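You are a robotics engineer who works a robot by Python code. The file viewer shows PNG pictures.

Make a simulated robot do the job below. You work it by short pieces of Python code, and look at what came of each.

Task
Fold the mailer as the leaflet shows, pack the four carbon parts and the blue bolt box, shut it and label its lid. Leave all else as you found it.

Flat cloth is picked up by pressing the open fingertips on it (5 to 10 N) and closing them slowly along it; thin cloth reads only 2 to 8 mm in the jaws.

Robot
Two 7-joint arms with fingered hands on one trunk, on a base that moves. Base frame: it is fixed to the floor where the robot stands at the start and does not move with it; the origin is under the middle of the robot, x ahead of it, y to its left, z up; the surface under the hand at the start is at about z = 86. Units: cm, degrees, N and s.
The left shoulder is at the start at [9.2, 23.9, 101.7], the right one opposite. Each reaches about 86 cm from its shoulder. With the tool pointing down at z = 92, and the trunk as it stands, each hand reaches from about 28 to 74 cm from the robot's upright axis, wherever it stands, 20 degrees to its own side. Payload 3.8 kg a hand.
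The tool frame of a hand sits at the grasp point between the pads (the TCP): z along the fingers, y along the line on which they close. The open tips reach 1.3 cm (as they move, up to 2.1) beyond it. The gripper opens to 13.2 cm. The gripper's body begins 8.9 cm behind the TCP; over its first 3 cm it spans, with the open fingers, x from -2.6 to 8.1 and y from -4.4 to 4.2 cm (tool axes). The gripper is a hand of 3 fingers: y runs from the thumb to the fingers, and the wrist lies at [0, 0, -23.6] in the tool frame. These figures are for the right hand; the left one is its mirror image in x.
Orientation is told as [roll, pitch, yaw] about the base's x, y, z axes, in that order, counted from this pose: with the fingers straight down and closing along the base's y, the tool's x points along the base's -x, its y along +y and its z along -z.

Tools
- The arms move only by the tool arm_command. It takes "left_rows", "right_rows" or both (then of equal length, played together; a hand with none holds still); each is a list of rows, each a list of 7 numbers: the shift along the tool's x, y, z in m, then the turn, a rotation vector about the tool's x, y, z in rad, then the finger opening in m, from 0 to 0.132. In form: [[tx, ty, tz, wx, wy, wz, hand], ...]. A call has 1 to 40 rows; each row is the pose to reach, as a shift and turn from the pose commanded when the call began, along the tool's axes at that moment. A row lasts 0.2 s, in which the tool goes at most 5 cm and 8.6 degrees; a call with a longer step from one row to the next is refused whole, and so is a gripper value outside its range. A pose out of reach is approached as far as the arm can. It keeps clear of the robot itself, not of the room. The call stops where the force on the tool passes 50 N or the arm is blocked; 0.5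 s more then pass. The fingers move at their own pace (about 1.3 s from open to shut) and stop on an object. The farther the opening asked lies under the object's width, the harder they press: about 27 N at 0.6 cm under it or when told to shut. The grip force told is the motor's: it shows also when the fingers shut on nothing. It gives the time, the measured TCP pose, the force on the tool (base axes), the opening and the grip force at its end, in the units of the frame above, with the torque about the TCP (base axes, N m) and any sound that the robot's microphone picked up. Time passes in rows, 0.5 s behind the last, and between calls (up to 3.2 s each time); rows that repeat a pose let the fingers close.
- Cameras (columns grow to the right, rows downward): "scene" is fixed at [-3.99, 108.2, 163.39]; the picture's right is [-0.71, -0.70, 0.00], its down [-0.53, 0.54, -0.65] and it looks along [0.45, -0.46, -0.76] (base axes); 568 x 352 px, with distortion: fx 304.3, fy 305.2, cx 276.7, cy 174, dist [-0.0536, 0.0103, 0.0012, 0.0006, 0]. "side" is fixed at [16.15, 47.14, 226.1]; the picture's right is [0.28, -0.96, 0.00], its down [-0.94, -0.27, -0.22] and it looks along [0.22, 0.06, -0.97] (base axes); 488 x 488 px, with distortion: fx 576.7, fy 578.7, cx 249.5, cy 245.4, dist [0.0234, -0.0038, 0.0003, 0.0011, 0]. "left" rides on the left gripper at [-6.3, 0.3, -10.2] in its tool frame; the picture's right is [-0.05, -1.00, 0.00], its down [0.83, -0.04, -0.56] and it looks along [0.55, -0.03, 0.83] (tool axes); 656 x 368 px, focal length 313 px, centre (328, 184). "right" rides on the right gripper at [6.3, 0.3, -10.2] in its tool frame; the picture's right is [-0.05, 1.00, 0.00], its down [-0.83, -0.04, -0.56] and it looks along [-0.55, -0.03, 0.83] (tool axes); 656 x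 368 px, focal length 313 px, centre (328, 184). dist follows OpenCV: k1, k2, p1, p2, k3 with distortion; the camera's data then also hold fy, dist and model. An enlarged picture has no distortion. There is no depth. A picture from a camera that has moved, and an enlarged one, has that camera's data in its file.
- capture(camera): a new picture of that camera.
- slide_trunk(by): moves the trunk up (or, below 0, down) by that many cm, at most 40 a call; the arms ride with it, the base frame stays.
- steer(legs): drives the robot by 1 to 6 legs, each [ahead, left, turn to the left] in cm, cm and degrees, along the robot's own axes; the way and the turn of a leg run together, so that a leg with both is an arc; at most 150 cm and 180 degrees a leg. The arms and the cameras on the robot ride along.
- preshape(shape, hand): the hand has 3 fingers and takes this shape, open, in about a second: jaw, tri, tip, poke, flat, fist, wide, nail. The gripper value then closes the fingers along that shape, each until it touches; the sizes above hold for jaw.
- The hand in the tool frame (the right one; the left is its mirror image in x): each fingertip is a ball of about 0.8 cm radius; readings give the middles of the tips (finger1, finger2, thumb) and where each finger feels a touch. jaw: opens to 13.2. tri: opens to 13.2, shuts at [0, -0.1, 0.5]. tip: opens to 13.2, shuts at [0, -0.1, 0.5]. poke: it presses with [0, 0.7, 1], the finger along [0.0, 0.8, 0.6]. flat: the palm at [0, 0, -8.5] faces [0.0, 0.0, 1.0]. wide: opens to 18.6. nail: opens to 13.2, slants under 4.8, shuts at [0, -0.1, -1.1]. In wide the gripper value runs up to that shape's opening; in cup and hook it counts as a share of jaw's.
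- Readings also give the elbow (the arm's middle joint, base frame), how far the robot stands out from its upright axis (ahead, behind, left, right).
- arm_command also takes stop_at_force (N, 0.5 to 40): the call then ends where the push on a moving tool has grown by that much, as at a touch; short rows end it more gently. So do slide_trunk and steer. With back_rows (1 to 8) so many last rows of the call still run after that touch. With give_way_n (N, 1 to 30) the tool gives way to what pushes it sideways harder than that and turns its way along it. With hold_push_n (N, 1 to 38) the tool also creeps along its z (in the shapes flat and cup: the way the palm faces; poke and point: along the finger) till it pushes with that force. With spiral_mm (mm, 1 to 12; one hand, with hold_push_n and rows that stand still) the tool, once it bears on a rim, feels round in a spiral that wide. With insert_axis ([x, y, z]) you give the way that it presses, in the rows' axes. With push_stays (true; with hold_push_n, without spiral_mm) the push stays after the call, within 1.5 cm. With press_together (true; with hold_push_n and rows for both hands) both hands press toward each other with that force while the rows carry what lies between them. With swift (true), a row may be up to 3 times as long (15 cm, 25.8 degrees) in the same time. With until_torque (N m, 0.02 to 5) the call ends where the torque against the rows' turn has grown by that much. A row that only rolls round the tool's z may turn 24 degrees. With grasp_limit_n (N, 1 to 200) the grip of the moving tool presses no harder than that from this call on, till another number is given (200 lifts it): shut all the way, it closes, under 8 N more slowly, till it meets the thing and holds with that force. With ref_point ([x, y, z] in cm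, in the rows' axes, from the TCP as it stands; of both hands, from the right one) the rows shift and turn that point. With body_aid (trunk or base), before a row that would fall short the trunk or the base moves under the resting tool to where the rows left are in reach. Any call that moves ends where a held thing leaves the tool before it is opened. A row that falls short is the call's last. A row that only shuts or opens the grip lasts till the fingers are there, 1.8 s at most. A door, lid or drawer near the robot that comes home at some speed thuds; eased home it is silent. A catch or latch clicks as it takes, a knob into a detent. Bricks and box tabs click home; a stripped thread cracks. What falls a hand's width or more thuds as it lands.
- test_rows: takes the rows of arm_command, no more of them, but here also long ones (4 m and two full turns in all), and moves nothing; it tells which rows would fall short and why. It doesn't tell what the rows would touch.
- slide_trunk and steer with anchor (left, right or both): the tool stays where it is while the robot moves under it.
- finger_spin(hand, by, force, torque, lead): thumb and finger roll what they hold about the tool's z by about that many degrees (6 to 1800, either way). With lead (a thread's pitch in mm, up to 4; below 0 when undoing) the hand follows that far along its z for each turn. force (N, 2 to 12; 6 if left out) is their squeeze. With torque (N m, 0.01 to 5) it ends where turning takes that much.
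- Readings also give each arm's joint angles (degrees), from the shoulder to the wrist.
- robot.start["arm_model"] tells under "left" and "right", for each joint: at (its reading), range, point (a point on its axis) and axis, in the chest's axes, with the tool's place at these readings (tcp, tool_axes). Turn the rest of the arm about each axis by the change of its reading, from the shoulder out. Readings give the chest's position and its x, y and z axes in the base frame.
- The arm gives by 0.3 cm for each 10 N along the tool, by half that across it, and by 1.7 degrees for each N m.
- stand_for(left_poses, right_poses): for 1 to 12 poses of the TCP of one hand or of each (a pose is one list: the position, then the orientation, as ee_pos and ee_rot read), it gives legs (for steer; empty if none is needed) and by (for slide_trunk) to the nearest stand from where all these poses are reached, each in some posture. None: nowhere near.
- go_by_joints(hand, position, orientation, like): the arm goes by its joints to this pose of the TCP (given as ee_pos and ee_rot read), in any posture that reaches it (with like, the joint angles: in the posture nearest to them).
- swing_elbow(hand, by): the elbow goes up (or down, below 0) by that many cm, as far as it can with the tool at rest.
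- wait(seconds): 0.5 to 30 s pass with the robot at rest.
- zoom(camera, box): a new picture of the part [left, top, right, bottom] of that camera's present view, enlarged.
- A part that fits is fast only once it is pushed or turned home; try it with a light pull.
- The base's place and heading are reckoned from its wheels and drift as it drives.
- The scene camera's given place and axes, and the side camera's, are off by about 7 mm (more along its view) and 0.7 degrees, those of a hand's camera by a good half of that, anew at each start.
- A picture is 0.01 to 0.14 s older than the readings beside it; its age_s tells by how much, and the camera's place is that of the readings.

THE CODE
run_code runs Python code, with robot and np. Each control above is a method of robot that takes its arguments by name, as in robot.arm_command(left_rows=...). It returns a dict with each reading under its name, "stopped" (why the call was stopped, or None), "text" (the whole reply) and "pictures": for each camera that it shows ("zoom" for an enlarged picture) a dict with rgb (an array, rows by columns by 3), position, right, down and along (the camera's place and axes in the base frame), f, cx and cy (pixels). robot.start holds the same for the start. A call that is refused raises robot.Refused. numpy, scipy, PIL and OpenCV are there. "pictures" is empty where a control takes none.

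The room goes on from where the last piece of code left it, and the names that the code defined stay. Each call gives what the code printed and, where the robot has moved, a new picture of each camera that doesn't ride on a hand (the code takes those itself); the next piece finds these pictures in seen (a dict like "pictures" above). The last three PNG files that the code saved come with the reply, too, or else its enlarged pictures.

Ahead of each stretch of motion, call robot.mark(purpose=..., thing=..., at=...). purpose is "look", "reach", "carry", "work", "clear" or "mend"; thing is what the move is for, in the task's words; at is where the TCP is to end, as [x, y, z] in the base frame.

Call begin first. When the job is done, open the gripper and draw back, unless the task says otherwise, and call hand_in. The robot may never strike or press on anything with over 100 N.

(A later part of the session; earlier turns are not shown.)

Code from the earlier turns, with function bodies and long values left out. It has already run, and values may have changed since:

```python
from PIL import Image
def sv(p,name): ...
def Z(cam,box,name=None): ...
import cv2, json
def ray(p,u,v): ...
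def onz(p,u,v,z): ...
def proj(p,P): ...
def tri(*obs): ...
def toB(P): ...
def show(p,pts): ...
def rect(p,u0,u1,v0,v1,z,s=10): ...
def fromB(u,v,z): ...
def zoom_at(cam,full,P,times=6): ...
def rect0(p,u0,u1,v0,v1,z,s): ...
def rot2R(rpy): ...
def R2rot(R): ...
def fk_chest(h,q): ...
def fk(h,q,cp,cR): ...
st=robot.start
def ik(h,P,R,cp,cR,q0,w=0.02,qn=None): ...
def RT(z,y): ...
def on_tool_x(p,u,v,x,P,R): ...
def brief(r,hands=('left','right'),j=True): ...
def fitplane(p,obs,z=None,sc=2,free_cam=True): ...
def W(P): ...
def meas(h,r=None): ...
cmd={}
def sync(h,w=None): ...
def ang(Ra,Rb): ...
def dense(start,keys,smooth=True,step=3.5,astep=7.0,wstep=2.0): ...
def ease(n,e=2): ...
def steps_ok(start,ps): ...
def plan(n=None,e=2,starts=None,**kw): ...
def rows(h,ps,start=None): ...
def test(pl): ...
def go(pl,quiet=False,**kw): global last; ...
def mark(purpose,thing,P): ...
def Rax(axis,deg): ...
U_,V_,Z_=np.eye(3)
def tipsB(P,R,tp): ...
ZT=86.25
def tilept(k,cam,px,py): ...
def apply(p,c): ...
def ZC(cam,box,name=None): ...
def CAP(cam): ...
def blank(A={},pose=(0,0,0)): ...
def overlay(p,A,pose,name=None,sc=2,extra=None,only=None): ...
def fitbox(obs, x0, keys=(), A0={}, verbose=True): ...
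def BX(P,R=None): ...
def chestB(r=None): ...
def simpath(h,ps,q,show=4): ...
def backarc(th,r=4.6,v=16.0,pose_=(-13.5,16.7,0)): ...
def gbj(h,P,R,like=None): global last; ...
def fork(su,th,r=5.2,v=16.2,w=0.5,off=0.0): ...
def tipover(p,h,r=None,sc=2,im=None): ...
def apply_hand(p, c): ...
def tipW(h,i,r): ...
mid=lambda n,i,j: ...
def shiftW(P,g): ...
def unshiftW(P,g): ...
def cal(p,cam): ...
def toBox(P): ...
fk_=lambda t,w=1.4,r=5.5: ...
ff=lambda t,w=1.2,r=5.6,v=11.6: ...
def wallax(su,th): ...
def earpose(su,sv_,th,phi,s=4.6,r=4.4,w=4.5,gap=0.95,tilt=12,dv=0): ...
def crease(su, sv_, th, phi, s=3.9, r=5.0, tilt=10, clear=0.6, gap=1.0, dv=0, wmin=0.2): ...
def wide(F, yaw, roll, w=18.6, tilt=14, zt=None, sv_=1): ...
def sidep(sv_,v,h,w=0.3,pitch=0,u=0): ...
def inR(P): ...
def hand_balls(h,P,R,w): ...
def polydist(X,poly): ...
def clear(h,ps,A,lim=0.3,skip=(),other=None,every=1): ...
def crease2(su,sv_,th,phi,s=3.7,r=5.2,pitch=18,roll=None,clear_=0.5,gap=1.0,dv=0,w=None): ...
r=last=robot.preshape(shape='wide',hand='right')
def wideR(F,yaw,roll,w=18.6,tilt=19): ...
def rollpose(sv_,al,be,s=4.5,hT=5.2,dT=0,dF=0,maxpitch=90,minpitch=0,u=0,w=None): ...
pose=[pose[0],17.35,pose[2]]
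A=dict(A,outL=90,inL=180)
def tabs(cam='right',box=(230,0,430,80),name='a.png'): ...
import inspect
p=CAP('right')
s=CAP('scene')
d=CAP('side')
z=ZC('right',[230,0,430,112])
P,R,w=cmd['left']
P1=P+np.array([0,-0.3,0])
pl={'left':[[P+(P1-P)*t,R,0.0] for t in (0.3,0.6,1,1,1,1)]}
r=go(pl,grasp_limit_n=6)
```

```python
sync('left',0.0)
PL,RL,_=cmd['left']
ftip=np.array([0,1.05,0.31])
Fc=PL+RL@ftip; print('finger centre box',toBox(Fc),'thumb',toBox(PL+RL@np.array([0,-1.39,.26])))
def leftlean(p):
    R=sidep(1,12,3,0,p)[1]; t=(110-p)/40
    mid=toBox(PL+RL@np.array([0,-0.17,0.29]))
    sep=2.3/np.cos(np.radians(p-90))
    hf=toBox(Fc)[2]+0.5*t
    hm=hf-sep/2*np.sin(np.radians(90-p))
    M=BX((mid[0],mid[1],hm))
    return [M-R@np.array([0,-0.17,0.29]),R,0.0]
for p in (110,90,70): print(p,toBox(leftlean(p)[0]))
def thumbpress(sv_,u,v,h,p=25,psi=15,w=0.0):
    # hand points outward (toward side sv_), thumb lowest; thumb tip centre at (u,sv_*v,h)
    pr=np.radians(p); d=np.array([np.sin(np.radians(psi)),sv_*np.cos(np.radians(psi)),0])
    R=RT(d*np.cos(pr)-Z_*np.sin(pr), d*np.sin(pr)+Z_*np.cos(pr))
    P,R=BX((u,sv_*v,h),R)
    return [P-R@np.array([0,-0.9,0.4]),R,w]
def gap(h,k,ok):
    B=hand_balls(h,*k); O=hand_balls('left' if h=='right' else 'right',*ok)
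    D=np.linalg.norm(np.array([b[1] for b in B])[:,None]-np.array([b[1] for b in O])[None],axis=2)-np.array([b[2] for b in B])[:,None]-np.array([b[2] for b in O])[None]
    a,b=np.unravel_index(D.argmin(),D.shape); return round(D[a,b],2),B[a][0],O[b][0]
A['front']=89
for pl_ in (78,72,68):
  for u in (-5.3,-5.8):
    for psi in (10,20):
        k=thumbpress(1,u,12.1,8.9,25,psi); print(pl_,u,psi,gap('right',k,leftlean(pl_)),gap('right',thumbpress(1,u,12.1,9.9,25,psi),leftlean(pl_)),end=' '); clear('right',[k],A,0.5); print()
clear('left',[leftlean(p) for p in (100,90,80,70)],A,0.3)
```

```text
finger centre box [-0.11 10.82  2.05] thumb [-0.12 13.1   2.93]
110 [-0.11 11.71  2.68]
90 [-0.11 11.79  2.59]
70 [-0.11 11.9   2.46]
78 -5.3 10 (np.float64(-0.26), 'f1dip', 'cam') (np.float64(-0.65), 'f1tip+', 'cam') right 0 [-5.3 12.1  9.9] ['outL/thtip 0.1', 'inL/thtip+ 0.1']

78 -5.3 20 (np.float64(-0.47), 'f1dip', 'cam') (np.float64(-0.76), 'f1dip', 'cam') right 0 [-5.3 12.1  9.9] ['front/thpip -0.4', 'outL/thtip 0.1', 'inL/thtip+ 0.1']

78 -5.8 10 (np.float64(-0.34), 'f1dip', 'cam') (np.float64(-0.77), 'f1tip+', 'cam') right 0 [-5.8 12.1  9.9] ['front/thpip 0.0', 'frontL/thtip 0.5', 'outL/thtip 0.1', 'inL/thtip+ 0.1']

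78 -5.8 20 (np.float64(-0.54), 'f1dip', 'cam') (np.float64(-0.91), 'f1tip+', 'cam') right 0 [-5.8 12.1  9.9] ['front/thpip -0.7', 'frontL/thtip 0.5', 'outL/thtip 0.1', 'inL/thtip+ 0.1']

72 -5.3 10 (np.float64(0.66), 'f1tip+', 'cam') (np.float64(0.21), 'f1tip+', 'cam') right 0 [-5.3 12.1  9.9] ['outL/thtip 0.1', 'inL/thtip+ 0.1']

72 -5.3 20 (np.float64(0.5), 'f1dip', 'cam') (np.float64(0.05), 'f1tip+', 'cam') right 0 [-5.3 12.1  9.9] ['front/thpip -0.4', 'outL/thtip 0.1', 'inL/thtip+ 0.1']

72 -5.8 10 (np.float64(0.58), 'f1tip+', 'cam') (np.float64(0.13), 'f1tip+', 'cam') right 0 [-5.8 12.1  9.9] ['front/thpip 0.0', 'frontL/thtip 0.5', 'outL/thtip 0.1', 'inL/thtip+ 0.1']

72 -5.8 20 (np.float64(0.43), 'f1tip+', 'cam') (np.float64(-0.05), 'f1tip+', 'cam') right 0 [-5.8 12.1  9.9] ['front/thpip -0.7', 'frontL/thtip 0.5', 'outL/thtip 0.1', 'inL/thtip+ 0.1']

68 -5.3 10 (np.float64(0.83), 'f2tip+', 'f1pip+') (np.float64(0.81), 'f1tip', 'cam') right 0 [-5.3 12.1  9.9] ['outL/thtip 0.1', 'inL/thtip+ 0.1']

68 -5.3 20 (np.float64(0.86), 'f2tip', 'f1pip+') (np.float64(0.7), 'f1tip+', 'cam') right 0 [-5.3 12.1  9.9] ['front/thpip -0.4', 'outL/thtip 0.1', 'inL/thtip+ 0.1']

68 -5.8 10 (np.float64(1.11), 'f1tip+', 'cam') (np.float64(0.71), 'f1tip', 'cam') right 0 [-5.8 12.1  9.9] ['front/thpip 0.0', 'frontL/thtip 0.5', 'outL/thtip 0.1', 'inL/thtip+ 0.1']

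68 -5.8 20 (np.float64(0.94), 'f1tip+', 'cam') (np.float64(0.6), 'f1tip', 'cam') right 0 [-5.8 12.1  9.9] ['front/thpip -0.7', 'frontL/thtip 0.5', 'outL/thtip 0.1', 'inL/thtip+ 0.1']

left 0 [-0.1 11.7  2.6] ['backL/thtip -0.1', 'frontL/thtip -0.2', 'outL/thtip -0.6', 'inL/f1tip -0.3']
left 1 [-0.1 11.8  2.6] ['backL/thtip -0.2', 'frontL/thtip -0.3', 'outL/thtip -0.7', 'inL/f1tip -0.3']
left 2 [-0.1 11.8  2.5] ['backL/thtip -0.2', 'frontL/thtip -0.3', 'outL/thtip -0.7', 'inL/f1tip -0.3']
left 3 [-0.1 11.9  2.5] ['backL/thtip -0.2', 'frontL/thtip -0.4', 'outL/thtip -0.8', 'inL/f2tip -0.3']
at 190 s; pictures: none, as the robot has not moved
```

```python
import itertools
m_={n:p for n,p in blank(A,pose).items() if not n.startswith('slot')}
def hb_local(h,w):
    B=hand_balls(h,np.zeros(3),np.eye(3),w); return [b[0] for b in B],np.array([b[1] for b in B]),np.array([b[2] for b in B])
Ls={p:hand_balls('left',*leftlean(p)) for p in (110,100,90,80)}
Ls={p:(np.array([b[1] for b in B]),np.array([b[2] for b in B]),[b[0] for b in B]) for p,B in Ls.items()}
res=[]
for w in (0,4,8,11):
    nm,X0,rr=hb_local('right',w)
    tips=[nm.index(n) for n in ('f1tip','f2tip','thtip')]
    for psi,tau,ro in itertools.product((0,15,30,45),(15,25,35,45,55),(-30,0,30,60,90,120)):
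        d=np.array([np.sin(np.radians(psi)),np.cos(np.radians(psi)),0]); t=np.radians(tau)
        z=d*np.cos(t)-Z_*np.sin(t); up=d*np.sin(t)+Z_*np.cos(t); side=np.cross(z,up)
        y=side*np.cos(np.radians(ro))+up*np.sin(np.radians(ro))
        R=RT(z,y); X=X0@R.T
        for ti in tips:
            for u in (-6.3,-5,4,5.5):
                c=BX((u,11.4,8.75)); Xw=X-X[ti]+c
                g={p:(np.linalg.norm(Xw[:,None]-L[0][None],axis=2)-rr[:,None]-L[1][None]).min() for p,L in Ls.items()}
                pb=max(g,key=g.get)
                if g[pb]<1.2: continue
                keep=np.array([not n.startswith(nm[ti]) for n in nm])
                cl=min((polydist(Xw[keep],poly)-rr[keep]).min() for poly in m_.values())
                if cl>0.4: res.append((round(g[pb],1),pb,round(g[110],1),round(g[90],1),round(cl,1),w,psi,tau,ro,nm[ti],u))
res.sort(reverse=True)
for r_ in res[:25]: print(*r_)
print(); res.sort(key=lambda r:-r[2])
for r_ in res[:12]: print(*r_)
```

```text
2.9 80 1.0 2.2 0.5 11 45 15 0 thtip -6.3
2.9 80 0.4 2.3 0.6 11 30 15 120 thtip -6.3
2.9 80 0.1 2.4 1.2 11 0 15 120 thtip -6.3
2.9 80 0.0 2.3 0.8 11 15 15 120 thtip -6.3
2.9 80 -0.8 2.0 1.5 11 0 25 120 thtip -6.3
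2.9 80 -1.7 1.6 0.5 11 45 15 30 thtip -6.3
2.8 80 1.0 2.2 0.5 11 45 15 120 thtip -6.3
2.8 80 -0.4 1.8 1.0 11 30 25 0 thtip -6.3
2.8 80 -0.5 1.8 1.0 11 30 25 120 thtip -6.3
2.8 80 -1.0 1.9 1.2 11 15 25 120 thtip -6.3
2.7 80 0.5 2.4 0.8 11 15 15 0 thtip -6.3
2.7 80 0.2 1.7 0.9 11 45 25 0 thtip -6.3
2.7 80 -1.1 1.5 1.6 11 15 35 -30 thtip -6.3
2.7 80 -1.4 1.6 0.6 11 0 35 0 f1tip -6.3
2.7 80 -1.5 2.0 0.9 11 15 25 0 thtip -6.3
2.7 80 -1.7 1.6 1.8 11 0 35 120 thtip -6.3
2.7 80 -2.0 1.4 0.9 11 45 25 30 thtip -6.3
2.6 80 0.3 1.7 0.9 11 45 25 120 thtip -6.3
2.6 80 -1.9 1.4 1.6 11 15 35 120 thtip -6.3
2.6 80 -2.9 1.5 0.8 11 15 35 0 thtip -6.3
2.5 80 -1.0 1.4 1.4 11 30 35 -30 thtip -6.3
2.5 80 -1.2 1.2 1.4 11 30 35 120 thtip -6.3
2.5 80 -1.3 1.7 1.4 11 0 35 -30 thtip -6.3
2.5 80 -1.6 1.3 0.7 8 30 35 30 f1tip -6.3
2.5 80 -1.9 1.4 1.4 11 30 35 0 thtip -6.3

1.6 110 1.6 1.2 0.5 11 45 15 60 f2tip -6.3
1.3 110 1.3 -1.0 1.8 4 15 25 120 thtip -5
1.3 110 1.3 -1.3 1.2 4 0 15 120 thtip -6.3
2.3 90 1.2 2.3 1.2 8 0 15 120 thtip -6.3
1.5 80 1.2 1.3 0.5 11 30 15 60 f2tip -6.3
1.2 110 1.2 -0.7 0.8 4 15 25 120 thtip -6.3
1.2 110 1.2 -1.6 1.5 4 15 15 120 thtip -5
1.7 90 1.1 1.7 0.5 11 45 15 90 f1tip -6.3
2.9 80 1.0 2.2 0.5 11 45 15 0 thtip -6.3
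2.8 80 1.0 2.2 0.5 11 45 15 120 thtip -6.3
2.4 90 1.0 2.4 0.5 8 45 15 120 thtip -5
2.3 90 1.0 2.3 0.6 8 15 15 120 thtip -6.3
at 190 s; pictures: none, as the robot has not moved
```

```python
def Rpt(psi,tau,ro,sv_=1):
    d=np.array([np.sin(np.radians(psi)),sv_*np.cos(np.radians(psi)),0]); t=np.radians(tau)
    z=d*np.cos(t)-Z_*np.sin(t); up=d*np.sin(t)+Z_*np.cos(t); side=np.cross(z,up)*sv_
    return RT(z,side*np.cos(np.radians(ro))+up*np.sin(np.radians(ro)))
def tp(u,v,h,psi=15,tau=32,ro=0,w=11):
    P,R=BX((u,v,h),Rpt(psi,tau,ro)); return [P-R@np.array([0,-(w/2+0.87),0.4]),R,w]
sync('right',16.3)
P0,R0,_=cmd['right']
kR=[(P0+np.array([0,-0.8,0]),R0,18.3),(P0+np.array([-0.2,-3.8,-0.2]),R0,18.3),(P0+np.array([-0.8,-4.8,0.2]),R0,12),(P0+np.array([-1.0,-4.0,5.6]),BX((0,0,0),Rpt(3,25,0))[1],11),tp(-6.2,-3,10.6,8,29),tp(-5.6,11.3,9.9)]
plR=plan(right=kR)
n=len(plR['right']); print(n)
Ls_=[leftlean(110-28*np.clip((i-(n-16))/10,0,1)) for i in range(n)]
pl={'right':plR['right'],'left':Ls_}
A2=dict(A,front=87,back=88,backR=84)
clear('right',pl['right'],A2,0.5,other=pl['left'])
print(gap('right',pl['right'][-1],pl['left'][-1]),gap('right',tp(-5.6,11.3,8.7),pl['left'][-1]))
test(pl)
```

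```text
16
right 0 [  0.1 -10.6   4.7] ['back/f1tip+ -0.0', 'backR/f1tip+ -0.0', 'front/thtip+ -0.2', 'frontR/thtip+ -0.2']
right 13 [ 0.4  6.  10.4] ['lid/f1tip 0.5']
right 14 [ 0.5  8.2 10.2] ['lid/f1tip 0.5']
right 15 [ 0.5  9.3 10.1] ['lid/f1tip 0.5']
(np.float64(1.86), 'thtip+', 'cam') (np.float64(2.56), 'thtip+', 'f1pip+')
16 rows: every row is in reach
left fingertips at the last pose, as now bent (base frame): [[8.8, 92.0, 88.3], [11.1, 92.9, 88.3], [9.1, 94.7, 87.9]]
right fingertips at the last pose, as now bent (base frame): [[19.6, 92.7, 97.5], [19.6, 91.5, 95.4], [1.9, 89.7, 96.8]]
at 190 s; pictures: scene, side
```

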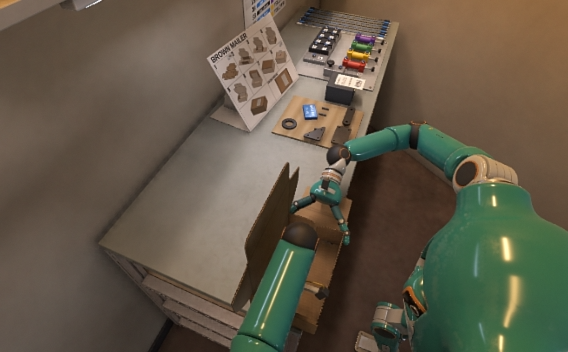

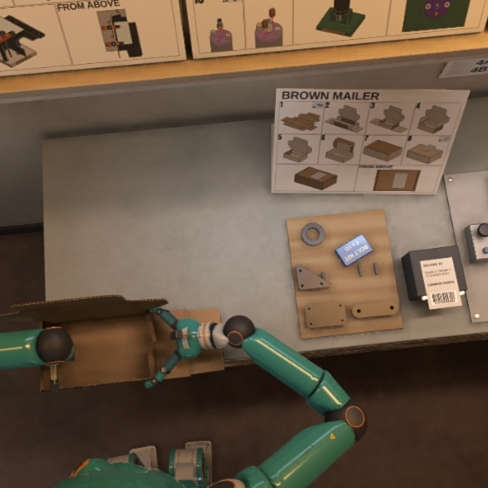

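```python
kR=[(P0+np.array([0,-0.8,0]),R0,18.3),(P0+np.array([-0.2,-3.9,-0.2]),R0,18.3),(P0+np.array([-0.8,-5.0,0.2]),R0,11.5),(P0+np.array([-1.0,-4.2,5.6]),BX((0,0,0),Rpt(3,25,0))[1],10),tp(-6.0,-3,10.6,8,29,w=10),tp(-5.6,11.2,9.9,w=10)]
plR=plan(right=kR,n=23); n=len(plR['right'])
Ls_=[leftlean(110-28*np.clip((i-(n-14))/9,0,1)) for i in range(n)]
pl={'right':plR['right'],'left':Ls_}
clear('right',pl['right'],A2,0.5,other=pl['left'])
print(gap('right',pl['right'][-1],pl['left'][-1]),gap('right',tp(-5.6,11.3,8.7,w=10),pl['left'][-1]))
mark('reach','top of the mailer left wall',pl['right'][-1][0])
r=go(pl)
print(r['right_fingertips'],r['left_fingertips'])
p=CAP('right'); overlay(p,A2,pose,'r.png'); Image.fromarray(p['rgb']).resize((1312,736)).save('r2.png')
```

```text
right 0 [  0.1 -10.6   4.7] ['back/f1tip+ -0.1', 'backR/f1tip+ -0.1', 'front/thtip+ -0.4', 'frontR/thtip+ -0.4']
right 1 [  0.1 -10.9   4.7] ['back/f1tip+ 0.4', 'backR/f1tip+ 0.4', 'front/thtip+ 0.3', 'frontR/thtip+ 0.3']
(np.float64(1.88), 'thtip+', 'cam') (np.float64(2.5), 'f2tip', 'f2pip')
  resync right off by [-0.11  0.08  0.1 ] 110.3
  resync left off by [ 0.04  0.03 -0.24] 110.1
t 195.3 stopped: None
left B [-13.5   29.21  88.56] rot [7.8, -0.1, -158.6] F [-1.0, 0.4, 2.8] T [0.0, -0.01, 0.01] w 1.25 gf 5.6 ('q', [98.7, 72.9, -70.4, 125.2, 95.3, -78.4, -15.6])
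right B [-13.59  26.78  96.46] rot [-0.2, 58.1, -83.7] F [-0.4, 1.1, 0.1] T [0.02, 0.01, 0.02] w 9.99 gf 0.0 ('q', [83.1, 42.5, -53.7, 126.9, 55.9, -53.1, 115.8])
  > left_touch: [[-1.27, 0.4, 0.24], [1.12, 0.26, 0.22], [-0.01, -0.65, 0.49]]
  > left joints allow a turn about the tool's z of: [150.0, -190.0]
  > right joints allow a turn about the tool's z of: [100.0, -360.0]
[[1.2, 5.74, 0.54], [-1.24, 5.75, 0.55], [0.02, -5.88, 0.46]] [[-1.15, 1.06, 0.31], [1.16, 1.05, 0.31], [-0.03, -1.27, 0.28]]
at 195 s; pictures: scene, side, r.png, r2.png
```

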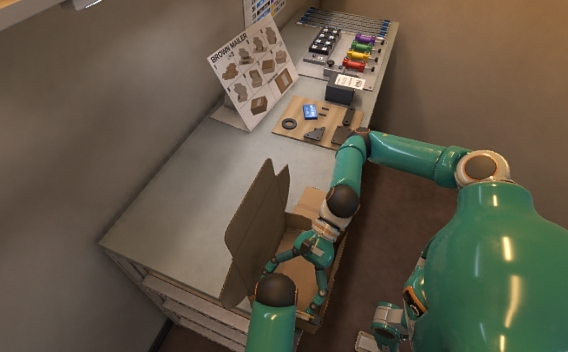

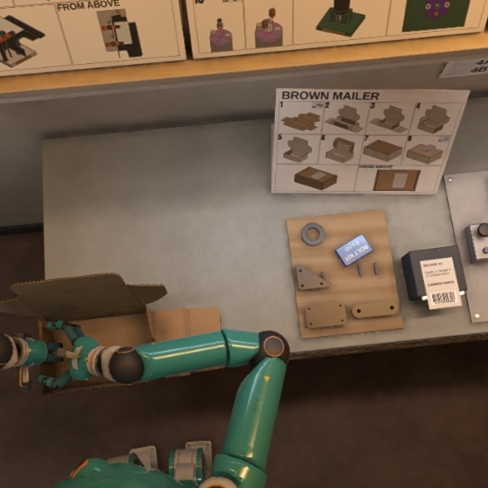

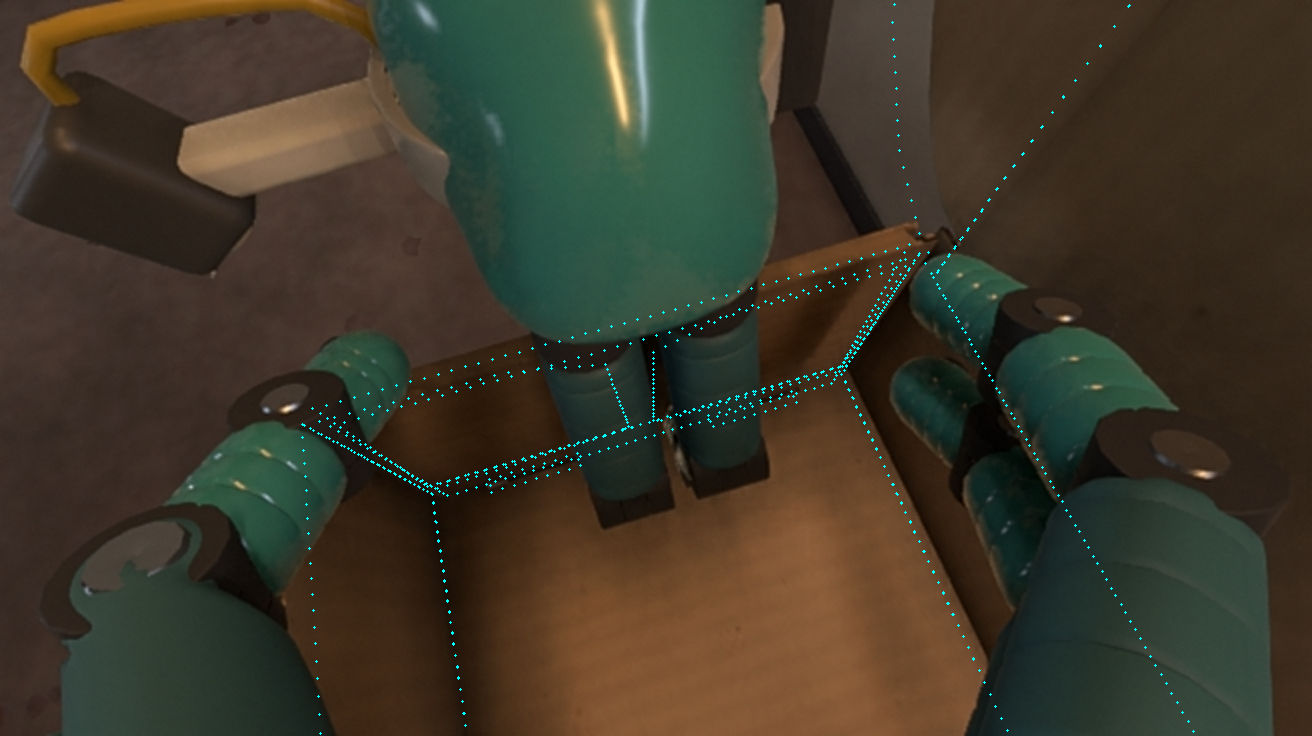

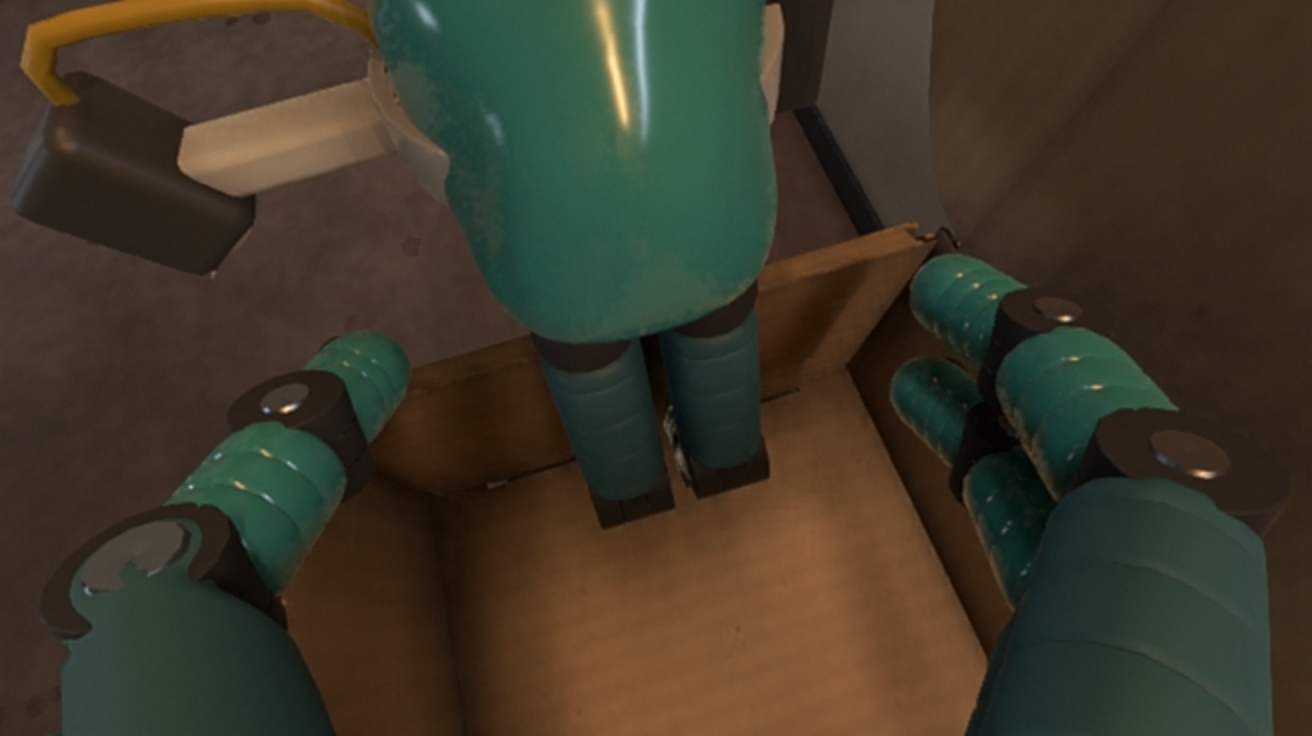

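```python
R0=np.diag([-1.,1,-1])
for h in ('left','right'):
    P,R=meas(h); print(h,P-pl[h][-1][0],ang(R,pl[h][-1][1])); cmd[h]=list(pl[h][-1])
z1=ZC('right',[370,90,490,158],'a.png'); z2=ZC('right',[140,150,300,240],'b.png')
P,R=meas('right'); print('thumb',toBox(P+R@np.array(last['right_fingertips'][2])))
P,R=meas('left'); print('left tips',[toBox(P+R@np.array(t)) for t in last['left_fingertips']])
for nme,zz in (('a.png',z1),('b.png',z2)):
    im=zz['rgb'].astype(float); im=np.clip((im/im.max())**0.7*255,0,255).astype('uint8'); Image.fromarray(cv2.resize(im,None,fx=2,fy=2,interpolation=cv2.INTER_CUBIC)).save(nme)
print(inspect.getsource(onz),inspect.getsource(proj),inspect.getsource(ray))
```

```text
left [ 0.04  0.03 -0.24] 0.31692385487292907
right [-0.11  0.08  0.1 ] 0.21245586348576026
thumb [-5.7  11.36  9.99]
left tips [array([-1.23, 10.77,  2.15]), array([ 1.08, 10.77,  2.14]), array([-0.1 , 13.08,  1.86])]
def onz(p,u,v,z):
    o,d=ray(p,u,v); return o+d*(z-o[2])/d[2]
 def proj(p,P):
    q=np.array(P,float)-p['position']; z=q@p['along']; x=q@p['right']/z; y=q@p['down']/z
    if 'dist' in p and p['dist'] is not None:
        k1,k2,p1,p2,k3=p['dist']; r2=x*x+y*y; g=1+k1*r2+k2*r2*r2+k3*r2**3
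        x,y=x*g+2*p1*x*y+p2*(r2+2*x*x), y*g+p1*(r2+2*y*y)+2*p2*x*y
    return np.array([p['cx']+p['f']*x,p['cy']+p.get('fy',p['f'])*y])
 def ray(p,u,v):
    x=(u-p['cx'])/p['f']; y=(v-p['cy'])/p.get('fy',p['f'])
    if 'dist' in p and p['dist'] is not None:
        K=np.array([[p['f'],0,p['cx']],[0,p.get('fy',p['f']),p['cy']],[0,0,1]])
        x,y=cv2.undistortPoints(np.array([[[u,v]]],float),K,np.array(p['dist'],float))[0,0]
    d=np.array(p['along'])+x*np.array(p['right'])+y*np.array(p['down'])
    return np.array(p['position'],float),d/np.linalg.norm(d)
at 195 s; pictures: a.png, b.png
```

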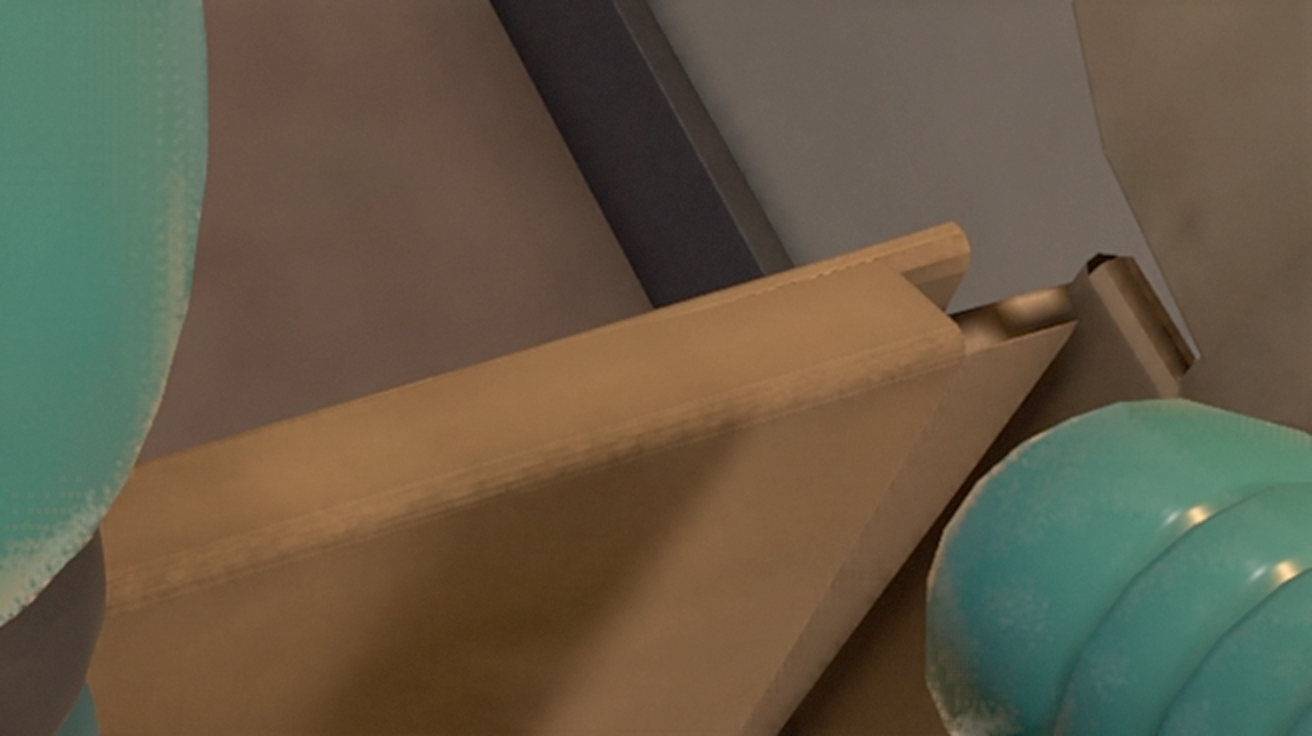

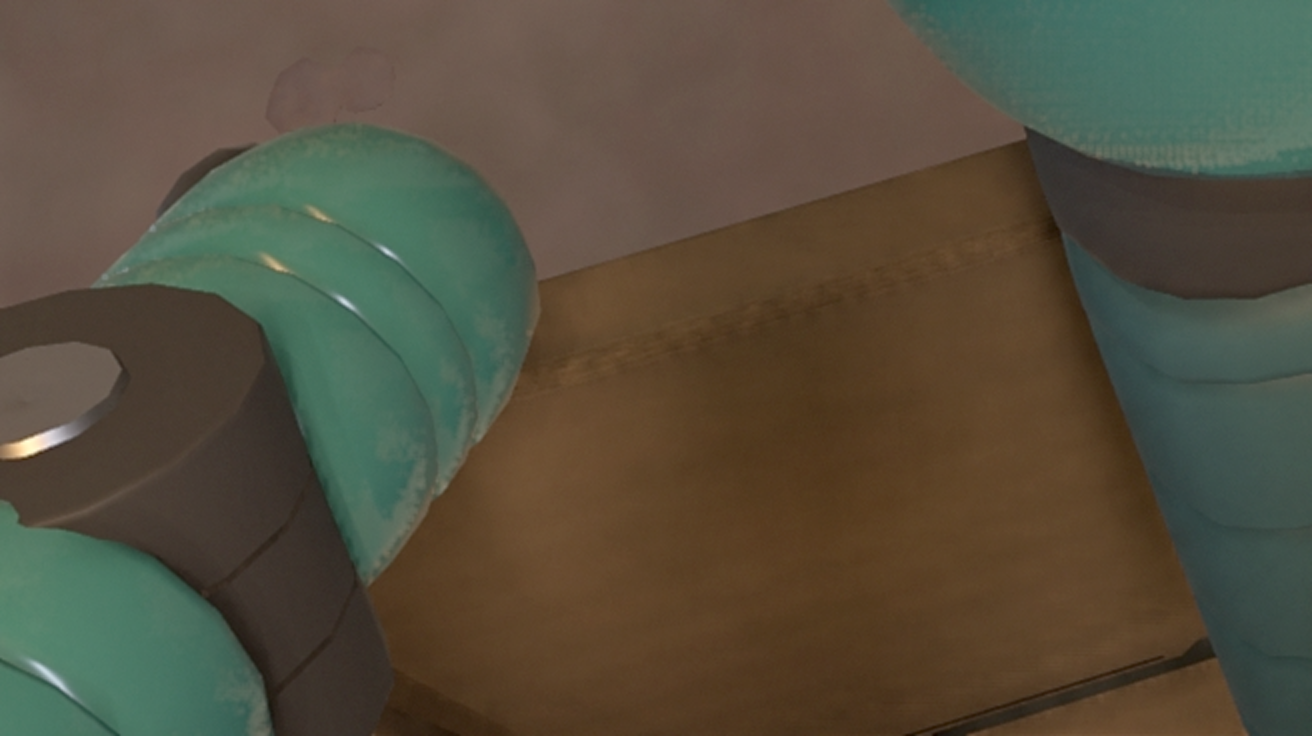

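```python
def bxp(p,x,y,h,sc=1): return toBox(toB(onz(p,x/sc,y/sc,ZT+h)))
print('outer edge',bxp(z2,540,282,7.8,2),bxp(z2,1025,141,7.8,2),bxp(z1,140,465,7.8,2),bxp(z1,945,224,7.8,2))
print('inner crease',bxp(z2,530,385,7.9,2),bxp(z2,1050,228,7.9,2),bxp(z1,110,595,7.9,2),bxp(z1,955,342,7.9,2))
print('slot near edge',bxp(z2,960,736,0,2),bxp(z2,1210,660,0,2))
print('cam',toBox(toB(z2['position'])))
```

```text
outer edge [-5.44 12.57  7.8 ] [-2.38 12.62  7.8 ] [ 4.04 12.76  7.8 ] [ 8.41 12.88  7.8 ]
inner crease [-5.55 11.84  7.9 ] [-2.34 11.93  7.9 ] [ 3.61 12.05  7.9 ] [ 8.07 12.16  7.9 ]
slot near edge [-4.89 11.53  0.  ] [-2.62 11.55  0.  ]
cam [-1.    4.44 21.93]
at 195 s; pictures: none, as the robot has not moved
```

```python
k1=tp(-5.3,11.5,9.2,w=10); k2=tp(-5.3,11.5,7.9,w=10)
mark('work','mailer left wall tabs',k2[0])
ps=plan(right=[k1],n=2,e=0)['right']+[[k1[0]+(k2[0]-k1[0])*t,k1[1],10] for t in np.linspace(0.15,1,7)]
r=go({'right':ps},stop_at_force=20,grasp_limit_n=200)
print(r['right_fingertips']); P,R=meas('right'); print('thumb',toBox(P+R@np.array(last['right_fingertips'][2])))
p=CAP('right'); Image.fromarray(p['rgb']).resize((1312,736)).save('r2.png')
z2=ZC('right',[200,190,420,290],'b.png')
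```

```text
t 197.5 stopped: None
left B [-13.52  29.18  88.54] rot [7.8, -0.1, -158.6] F [0.3, 1.9, 2.8] T [0.02, 0.04, 0.02] w 1.25 gf 5.5 ('q', [98.6, 72.9, -70.5, 125.1, 95.2, -78.3, -15.7])
right B [-13.2   27.02  95.07] rot [-2.2, 58.8, -85.3] F [2.3, 0.4, 13.6] T [0.0, 0.71, -0.01] w 10.07 gf 0.0 ('q', [81.2, 41.8, -54.4, 125.2, 55.2, -50.8, 114.3])
  > left_touch: [[-1.24, 0.36, 0.19], [1.06, 0.3, 0.26], [0.04, -0.6, 0.44]]
  > right_touch: [-, -, [-0.55, -6.0, 0.81]]
  > right joints allow a turn about the tool's z of: [110.0, -360.0]
[[1.2, 5.74, 0.54], [-1.24, 5.75, 0.55], [0.02, -5.88, 0.46]]
thumb [-5.32 11.59  8.72]
at 197 s; pictures: scene, side, r2.png, b.png
```

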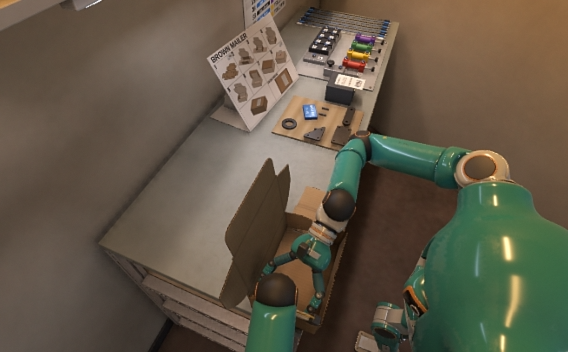

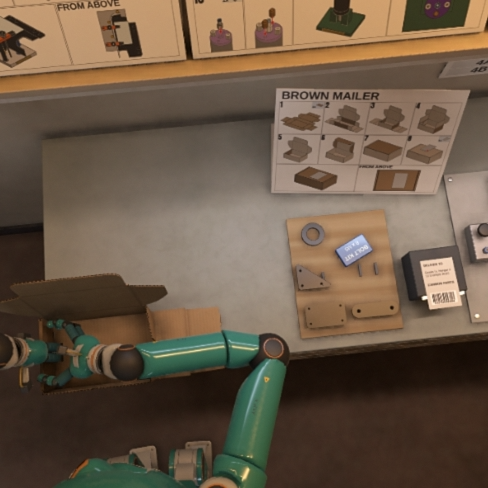

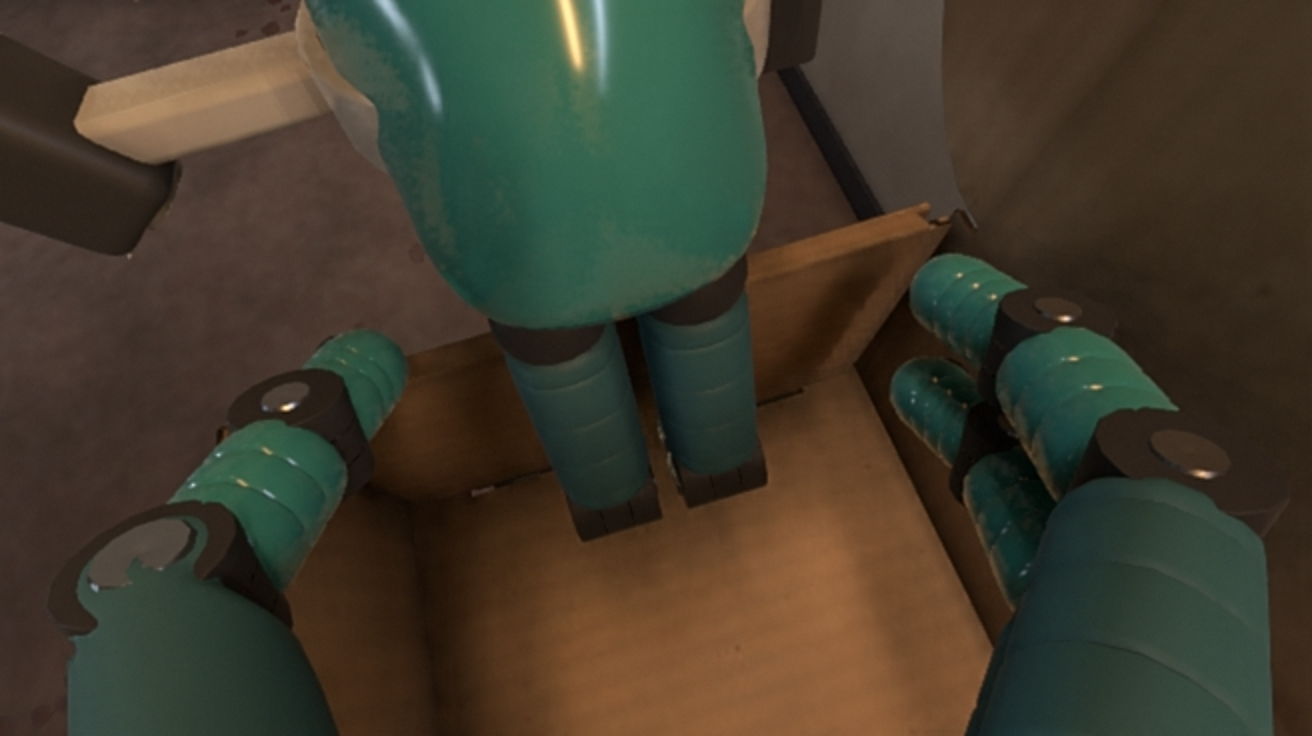

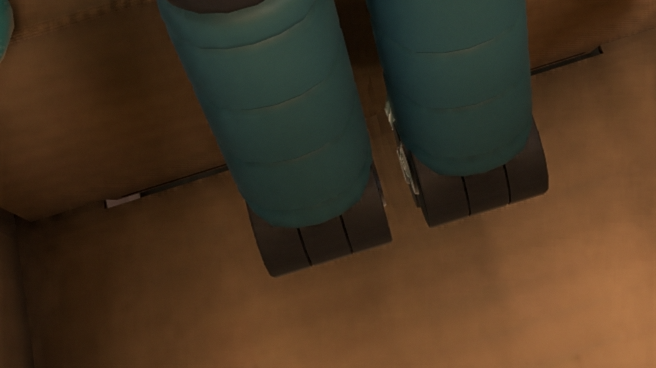

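```python
def zz(cam,box,name,g=0.7):
    z=ZC(cam,list(box)); im=z['rgb'].astype(float); im=np.clip((im/im.max())**g*255,0,255).astype('uint8'); Image.fromarray(cv2.resize(im,None,fx=2,fy=2,interpolation=cv2.INTER_CUBIC)).save(name); return z
z1=zz('right',[200,215,290,265],'a.png'); z2=zz('right',[365,170,435,210],'b.png'); z3=zz('right',[390,85,490,141],'c.png')
print(last['text'])
```

```text
t: 197.5
left_ee_pos: [9.62, 93.42, 88.54]
left_ee_rot: [7.8, -0.1, -158.6]
left_force: [0.3, 1.9, 2.8]
left_torque: [0.02, 0.04, 0.02]
left_gripper_width: 1.25
left_gripper_force: 5.5
left_shape: jaw
left_fingertips: [[-1.15, 1.06, 0.31], [1.16, 1.05, 0.31], [-0.03, -1.27, 0.28]]
left_touch: [[-1.24, 0.36, 0.19], [1.06, 0.3, 0.26], [0.04, -0.6, 0.44]]
left_joint angles: [98.6, 72.9, -70.5, 125.1, 95.2, -78.3, -15.7]
left_elbow: [-11.59, 118.77, 113.92]
right_ee_pos: [10.73, 91.54, 95.07]
right_ee_rot: [-2.2, 58.8, -85.3]
right_force: [2.3, 0.4, 13.6]
right_torque: [0.0, 0.71, -0.01]
right_gripper_width: 10.07
right_gripper_force: 0.0
right_shape: wide
right_fingertips: [[1.2, 5.74, 0.54], [-1.24, 5.75, 0.55], [0.02, -5.88, 0.46]]
right_touch: [-, -, [-0.55, -6.0, 0.81]]
right_joint angles: [81.2, 41.8, -54.4, 125.2, 55.2, -50.8, 114.3]
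right_elbow: [22.84, 44.36, 99.6]
right joints allow a turn about the tool's z of: [110.0, -360.0]
trunk travel left (down, up): [-40.6, 7.5]
robot x, y, heading: [-22.44, 63.92, 21.7]
stands out: [48.6, 28.0, 52.9, 42.0]
chest position: [-20.0, 65.29, 110.8]
chest axes: [[0.8564, 0.3404, -0.3883], [-0.3693, 0.9293, 0.0002], [0.3609, 0.1432, 0.9216]]
at 197 s; pictures: a.png, b.png, c.png
```

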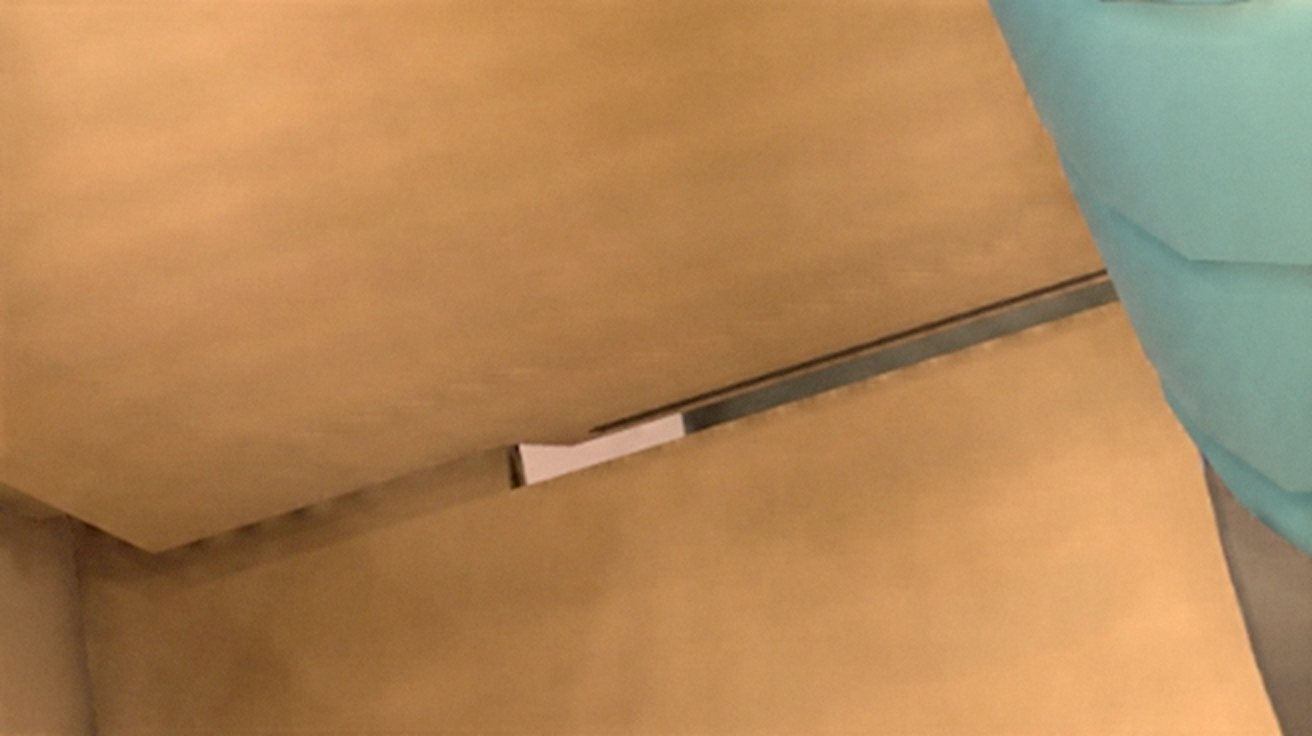

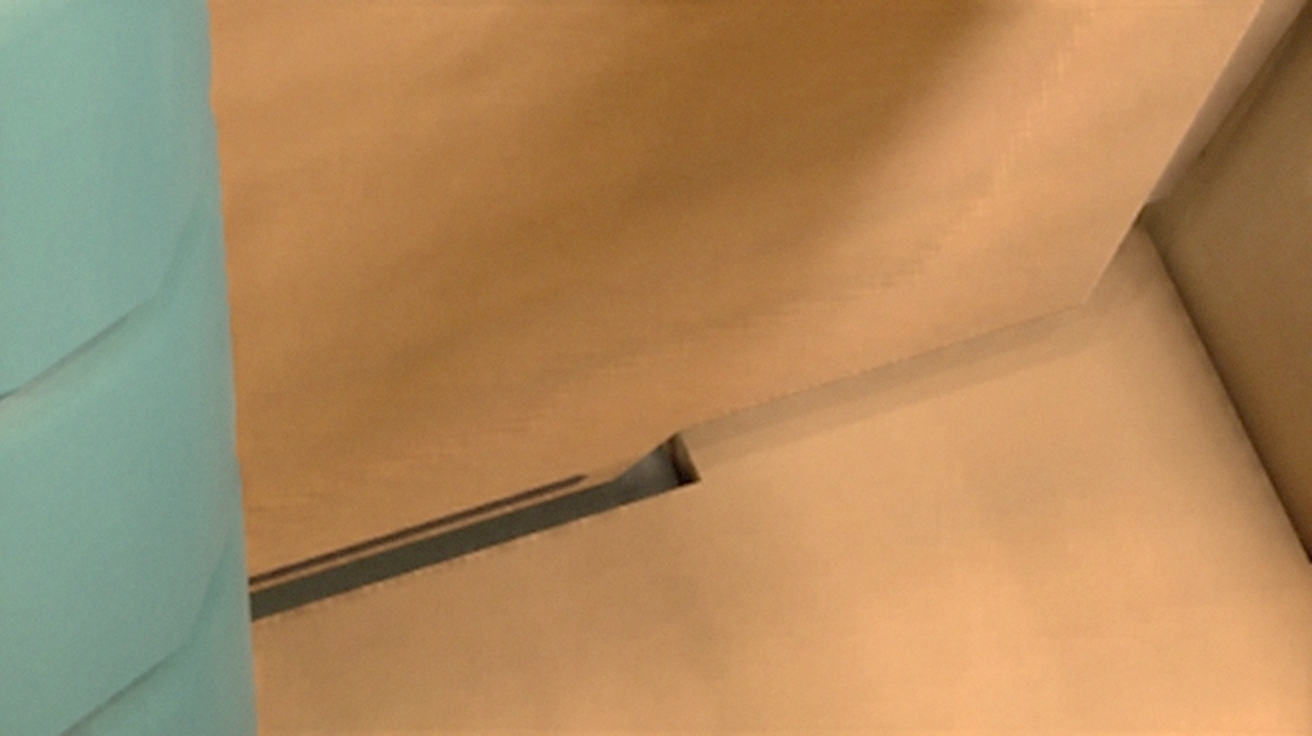

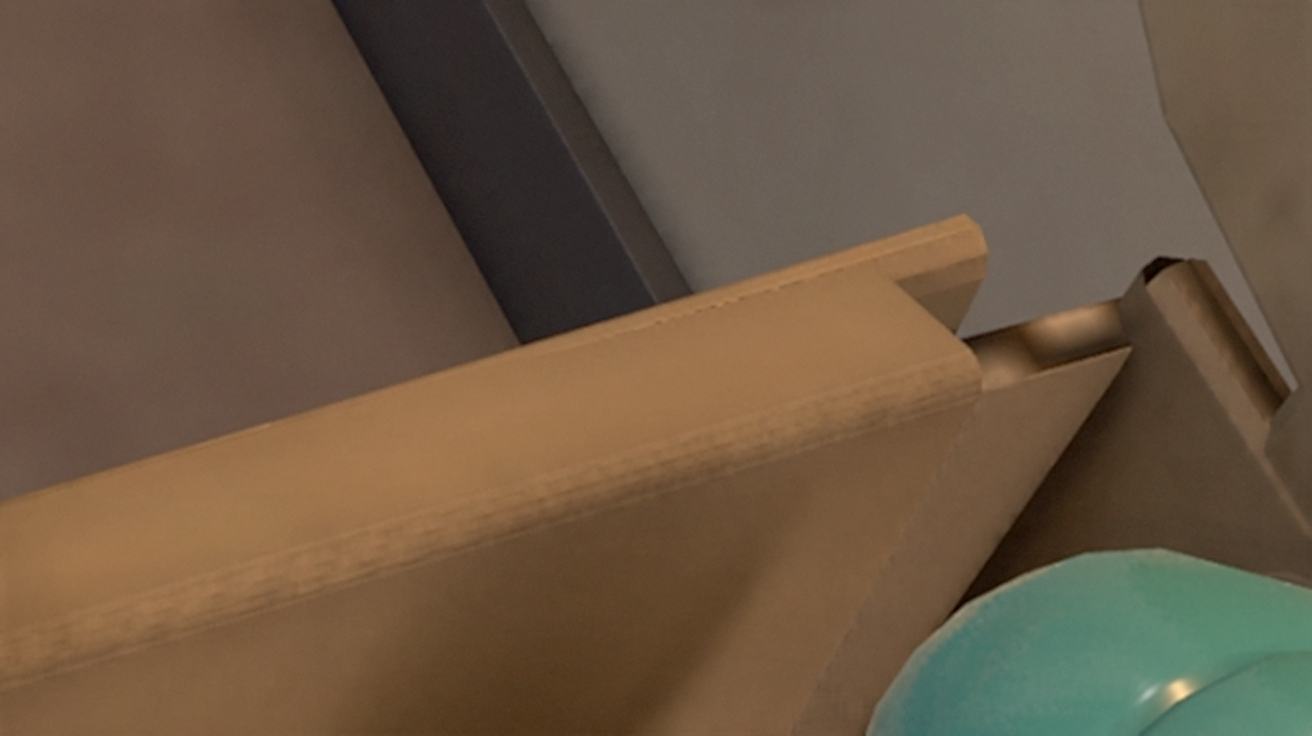

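```python
def rayB(p,x,y,sc=2):
    o,d=ray(p,x/sc,y/sc); o2=toBox(toB(o)); d2=toBox(toB(o+d))-o2; return o2,d2
a=bxp(z3,878,262,7.85,2); b=bxp(z3,962,340,7.85,2); e=bxp(z3,0,500,7.85,2); e2=bxp(z3,962,215,7.85,2)
print(a,b,e,e2)
ax=(e2-e); ax/=np.linalg.norm(ax); nv=np.cross(Z_,ax); print('wall dir',np.degrees(np.arctan2(ax[1],ax[0])))
o,d=rayB(z3,962,340); t=((a-o)@ax)/(d@ax); bb=o+t*d; print('strip vec',(bb-a)@nv,(bb-a)[2], 'flat len',(b-a)@nv,(b-a)@ax)
# slot / tab far
for nme,(x,y),h in (('slot near corner',(700,482),0),('slot near',(252,620),0),('tab bottom corner',(618,479),0),('tab top corner',(680,431),0.3),('inner bottom corner',(1085,304),0.3),('capsule end',(588,476),0.12),('floor corner',(1143,215),0)):
    print(nme,bxp(z2,x,y,h,2))
for nme,(x,y),h in (('slot near corner',(511,489),0),('slot near',(1117,301),0),('tab bottom corner',(575,446),0),('tab top corner',(515,443),0.3),('inner bottom corner',(155,551),0.3),('table edge',(684,423),-0.16)):
    print(nme,bxp(z1,x,y,h,2))
```

```text
[ 7.92 12.8   7.85] [ 8.05 12.37  7.85] [ 4.4  12.81  7.85] [ 8.32 12.9   7.85]
wall dir 1.252635674458813
strip vec -0.5339800373351651 0.17230342903928086 flat len -0.43211904284640934 0.11876186626444542
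slot near corner [ 6.01 11.73  0.  ]
slot near [ 4.19 11.71  0.  ]
tab bottom corner [ 5.71 11.84  0.  ]
tab top corner [ 5.92 11.85  0.3 ]
inner bottom corner [ 7.57 11.88  0.3 ]
capsule end [ 5.57 11.84  0.12]
floor corner [ 8.06 12.27  0.  ]
slot near corner [-6.02 11.56  0.  ]
slot near [-3.14 11.6   0.  ]
tab bottom corner [-5.7  11.68  0.  ]
tab top corner [-5.88 11.67  0.3 ]
inner bottom corner [-7.54 11.66  0.3 ]
table edge [-5.23 11.69 -0.16]
at 197 s; pictures: none, as the robot has not moved
```

```python
print([k for k in st])
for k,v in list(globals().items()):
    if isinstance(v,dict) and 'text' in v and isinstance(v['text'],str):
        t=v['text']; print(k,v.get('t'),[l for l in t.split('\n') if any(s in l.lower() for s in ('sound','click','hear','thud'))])
```

```text
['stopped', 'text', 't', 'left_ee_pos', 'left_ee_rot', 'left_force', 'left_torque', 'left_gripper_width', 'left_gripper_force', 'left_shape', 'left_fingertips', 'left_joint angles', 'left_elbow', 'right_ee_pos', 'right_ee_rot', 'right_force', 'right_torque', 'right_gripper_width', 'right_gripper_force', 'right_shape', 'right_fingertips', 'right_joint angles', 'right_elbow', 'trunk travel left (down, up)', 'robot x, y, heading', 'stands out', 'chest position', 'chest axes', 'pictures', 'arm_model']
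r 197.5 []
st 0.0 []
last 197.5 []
at 197 s; pictures: none, as the robot has not moved
```

```python
PL,RL,_=cmd['left']
r=go({'left':[[PL,RL,0.0]]*3},grasp_limit_n=30)
print(r['left_fingertips'])
P,R,w=cmd['right']
r=go({'right':[[P-Z_*0.85*t,R,w] for t in (0.25,0.5,0.75,1,1)]})
P,R=meas('right'); print('thumb',toBox(P+R@np.array(last['right_fingertips'][2])))
z1=zz('right',[200,215,290,265],'a.png'); z2=zz('right',[365,170,435,210],'b.png'); z3=zz('right',[390,85,490,141],'c.png')
```

```text
t 198.1 stopped: None
left B [-13.41  29.17  88.46] rot [7.8, -0.3, -158.7] F [0.4, 1.0, 0.8] T [0.05, 0.1, 0.02] w 1.17 gf 26.7 ('q', [98.6, 72.8, -70.5, 125.1, 95.2, -78.4, -15.6])
right B [-13.21  27.03  95.05] rot [-2.5, 58.8, -85.6] F [0.9, -0.6, 12.2] T [-0.03, 0.71, -0.01] w 10.07 gf 0.1 ('q', [81.1, 41.7, -54.4, 125.2, 55.3, -50.8, 114.4])
  > left_mean force: [-0.06, 1.34, 2.03]
  > left_touch: [[-1.23, 0.4, 0.16], [1.07, 0.46, 0.24], [-0.06, -0.65, 0.38]]
  > right_mean force: [1.54, -0.09, 12.63]
  > right_touch: [-, -, [-0.48, -6.01, 0.81]]
  > left joints allow a turn about the tool's z of: [150.0, -190.0]
[[-1.15, 0.97, 0.37], [1.23, 0.9, 0.23], [-0.02, -1.17, 0.33]]
  resync right off by [-0.09  0.16  1.31] 2.8
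t 199.3 stopped: None
left B [-13.44  29.14  88.5 ] rot [7.8, -0.3, -158.7] F [-0.6, 0.8, 3.1] T [0.08, 0.03, -0.02] w 1.16 gf 26.6 ('q', [98.6, 72.8, -70.5, 125.1, 95.2, -78.4, -15.6])
right B [-13.26  27.16  94.82] rot [-4.5, 59.6, -87.5] F [2.6, -0.5, 23.3] T [-0.1, 1.42, 0.0] w 10.06 gf 0.0 ('q', [80.3, 41.7, -54.3, 124.9, 55.5, -49.6, 114.1])
  > left_touch: [[-1.25, 0.37, 0.19], [1.13, 0.38, 0.19], [0.05, -0.61, 0.41]]
  > right_touch: [-, -, [-0.51, -6.06, 0.65]]
  > right joints allow a turn about the tool's z of: [110.0, -360.0]
thumb [-5.48 11.71  8.66]
at 199 s; pictures: scene, side, a.png, b.png, c.png
```

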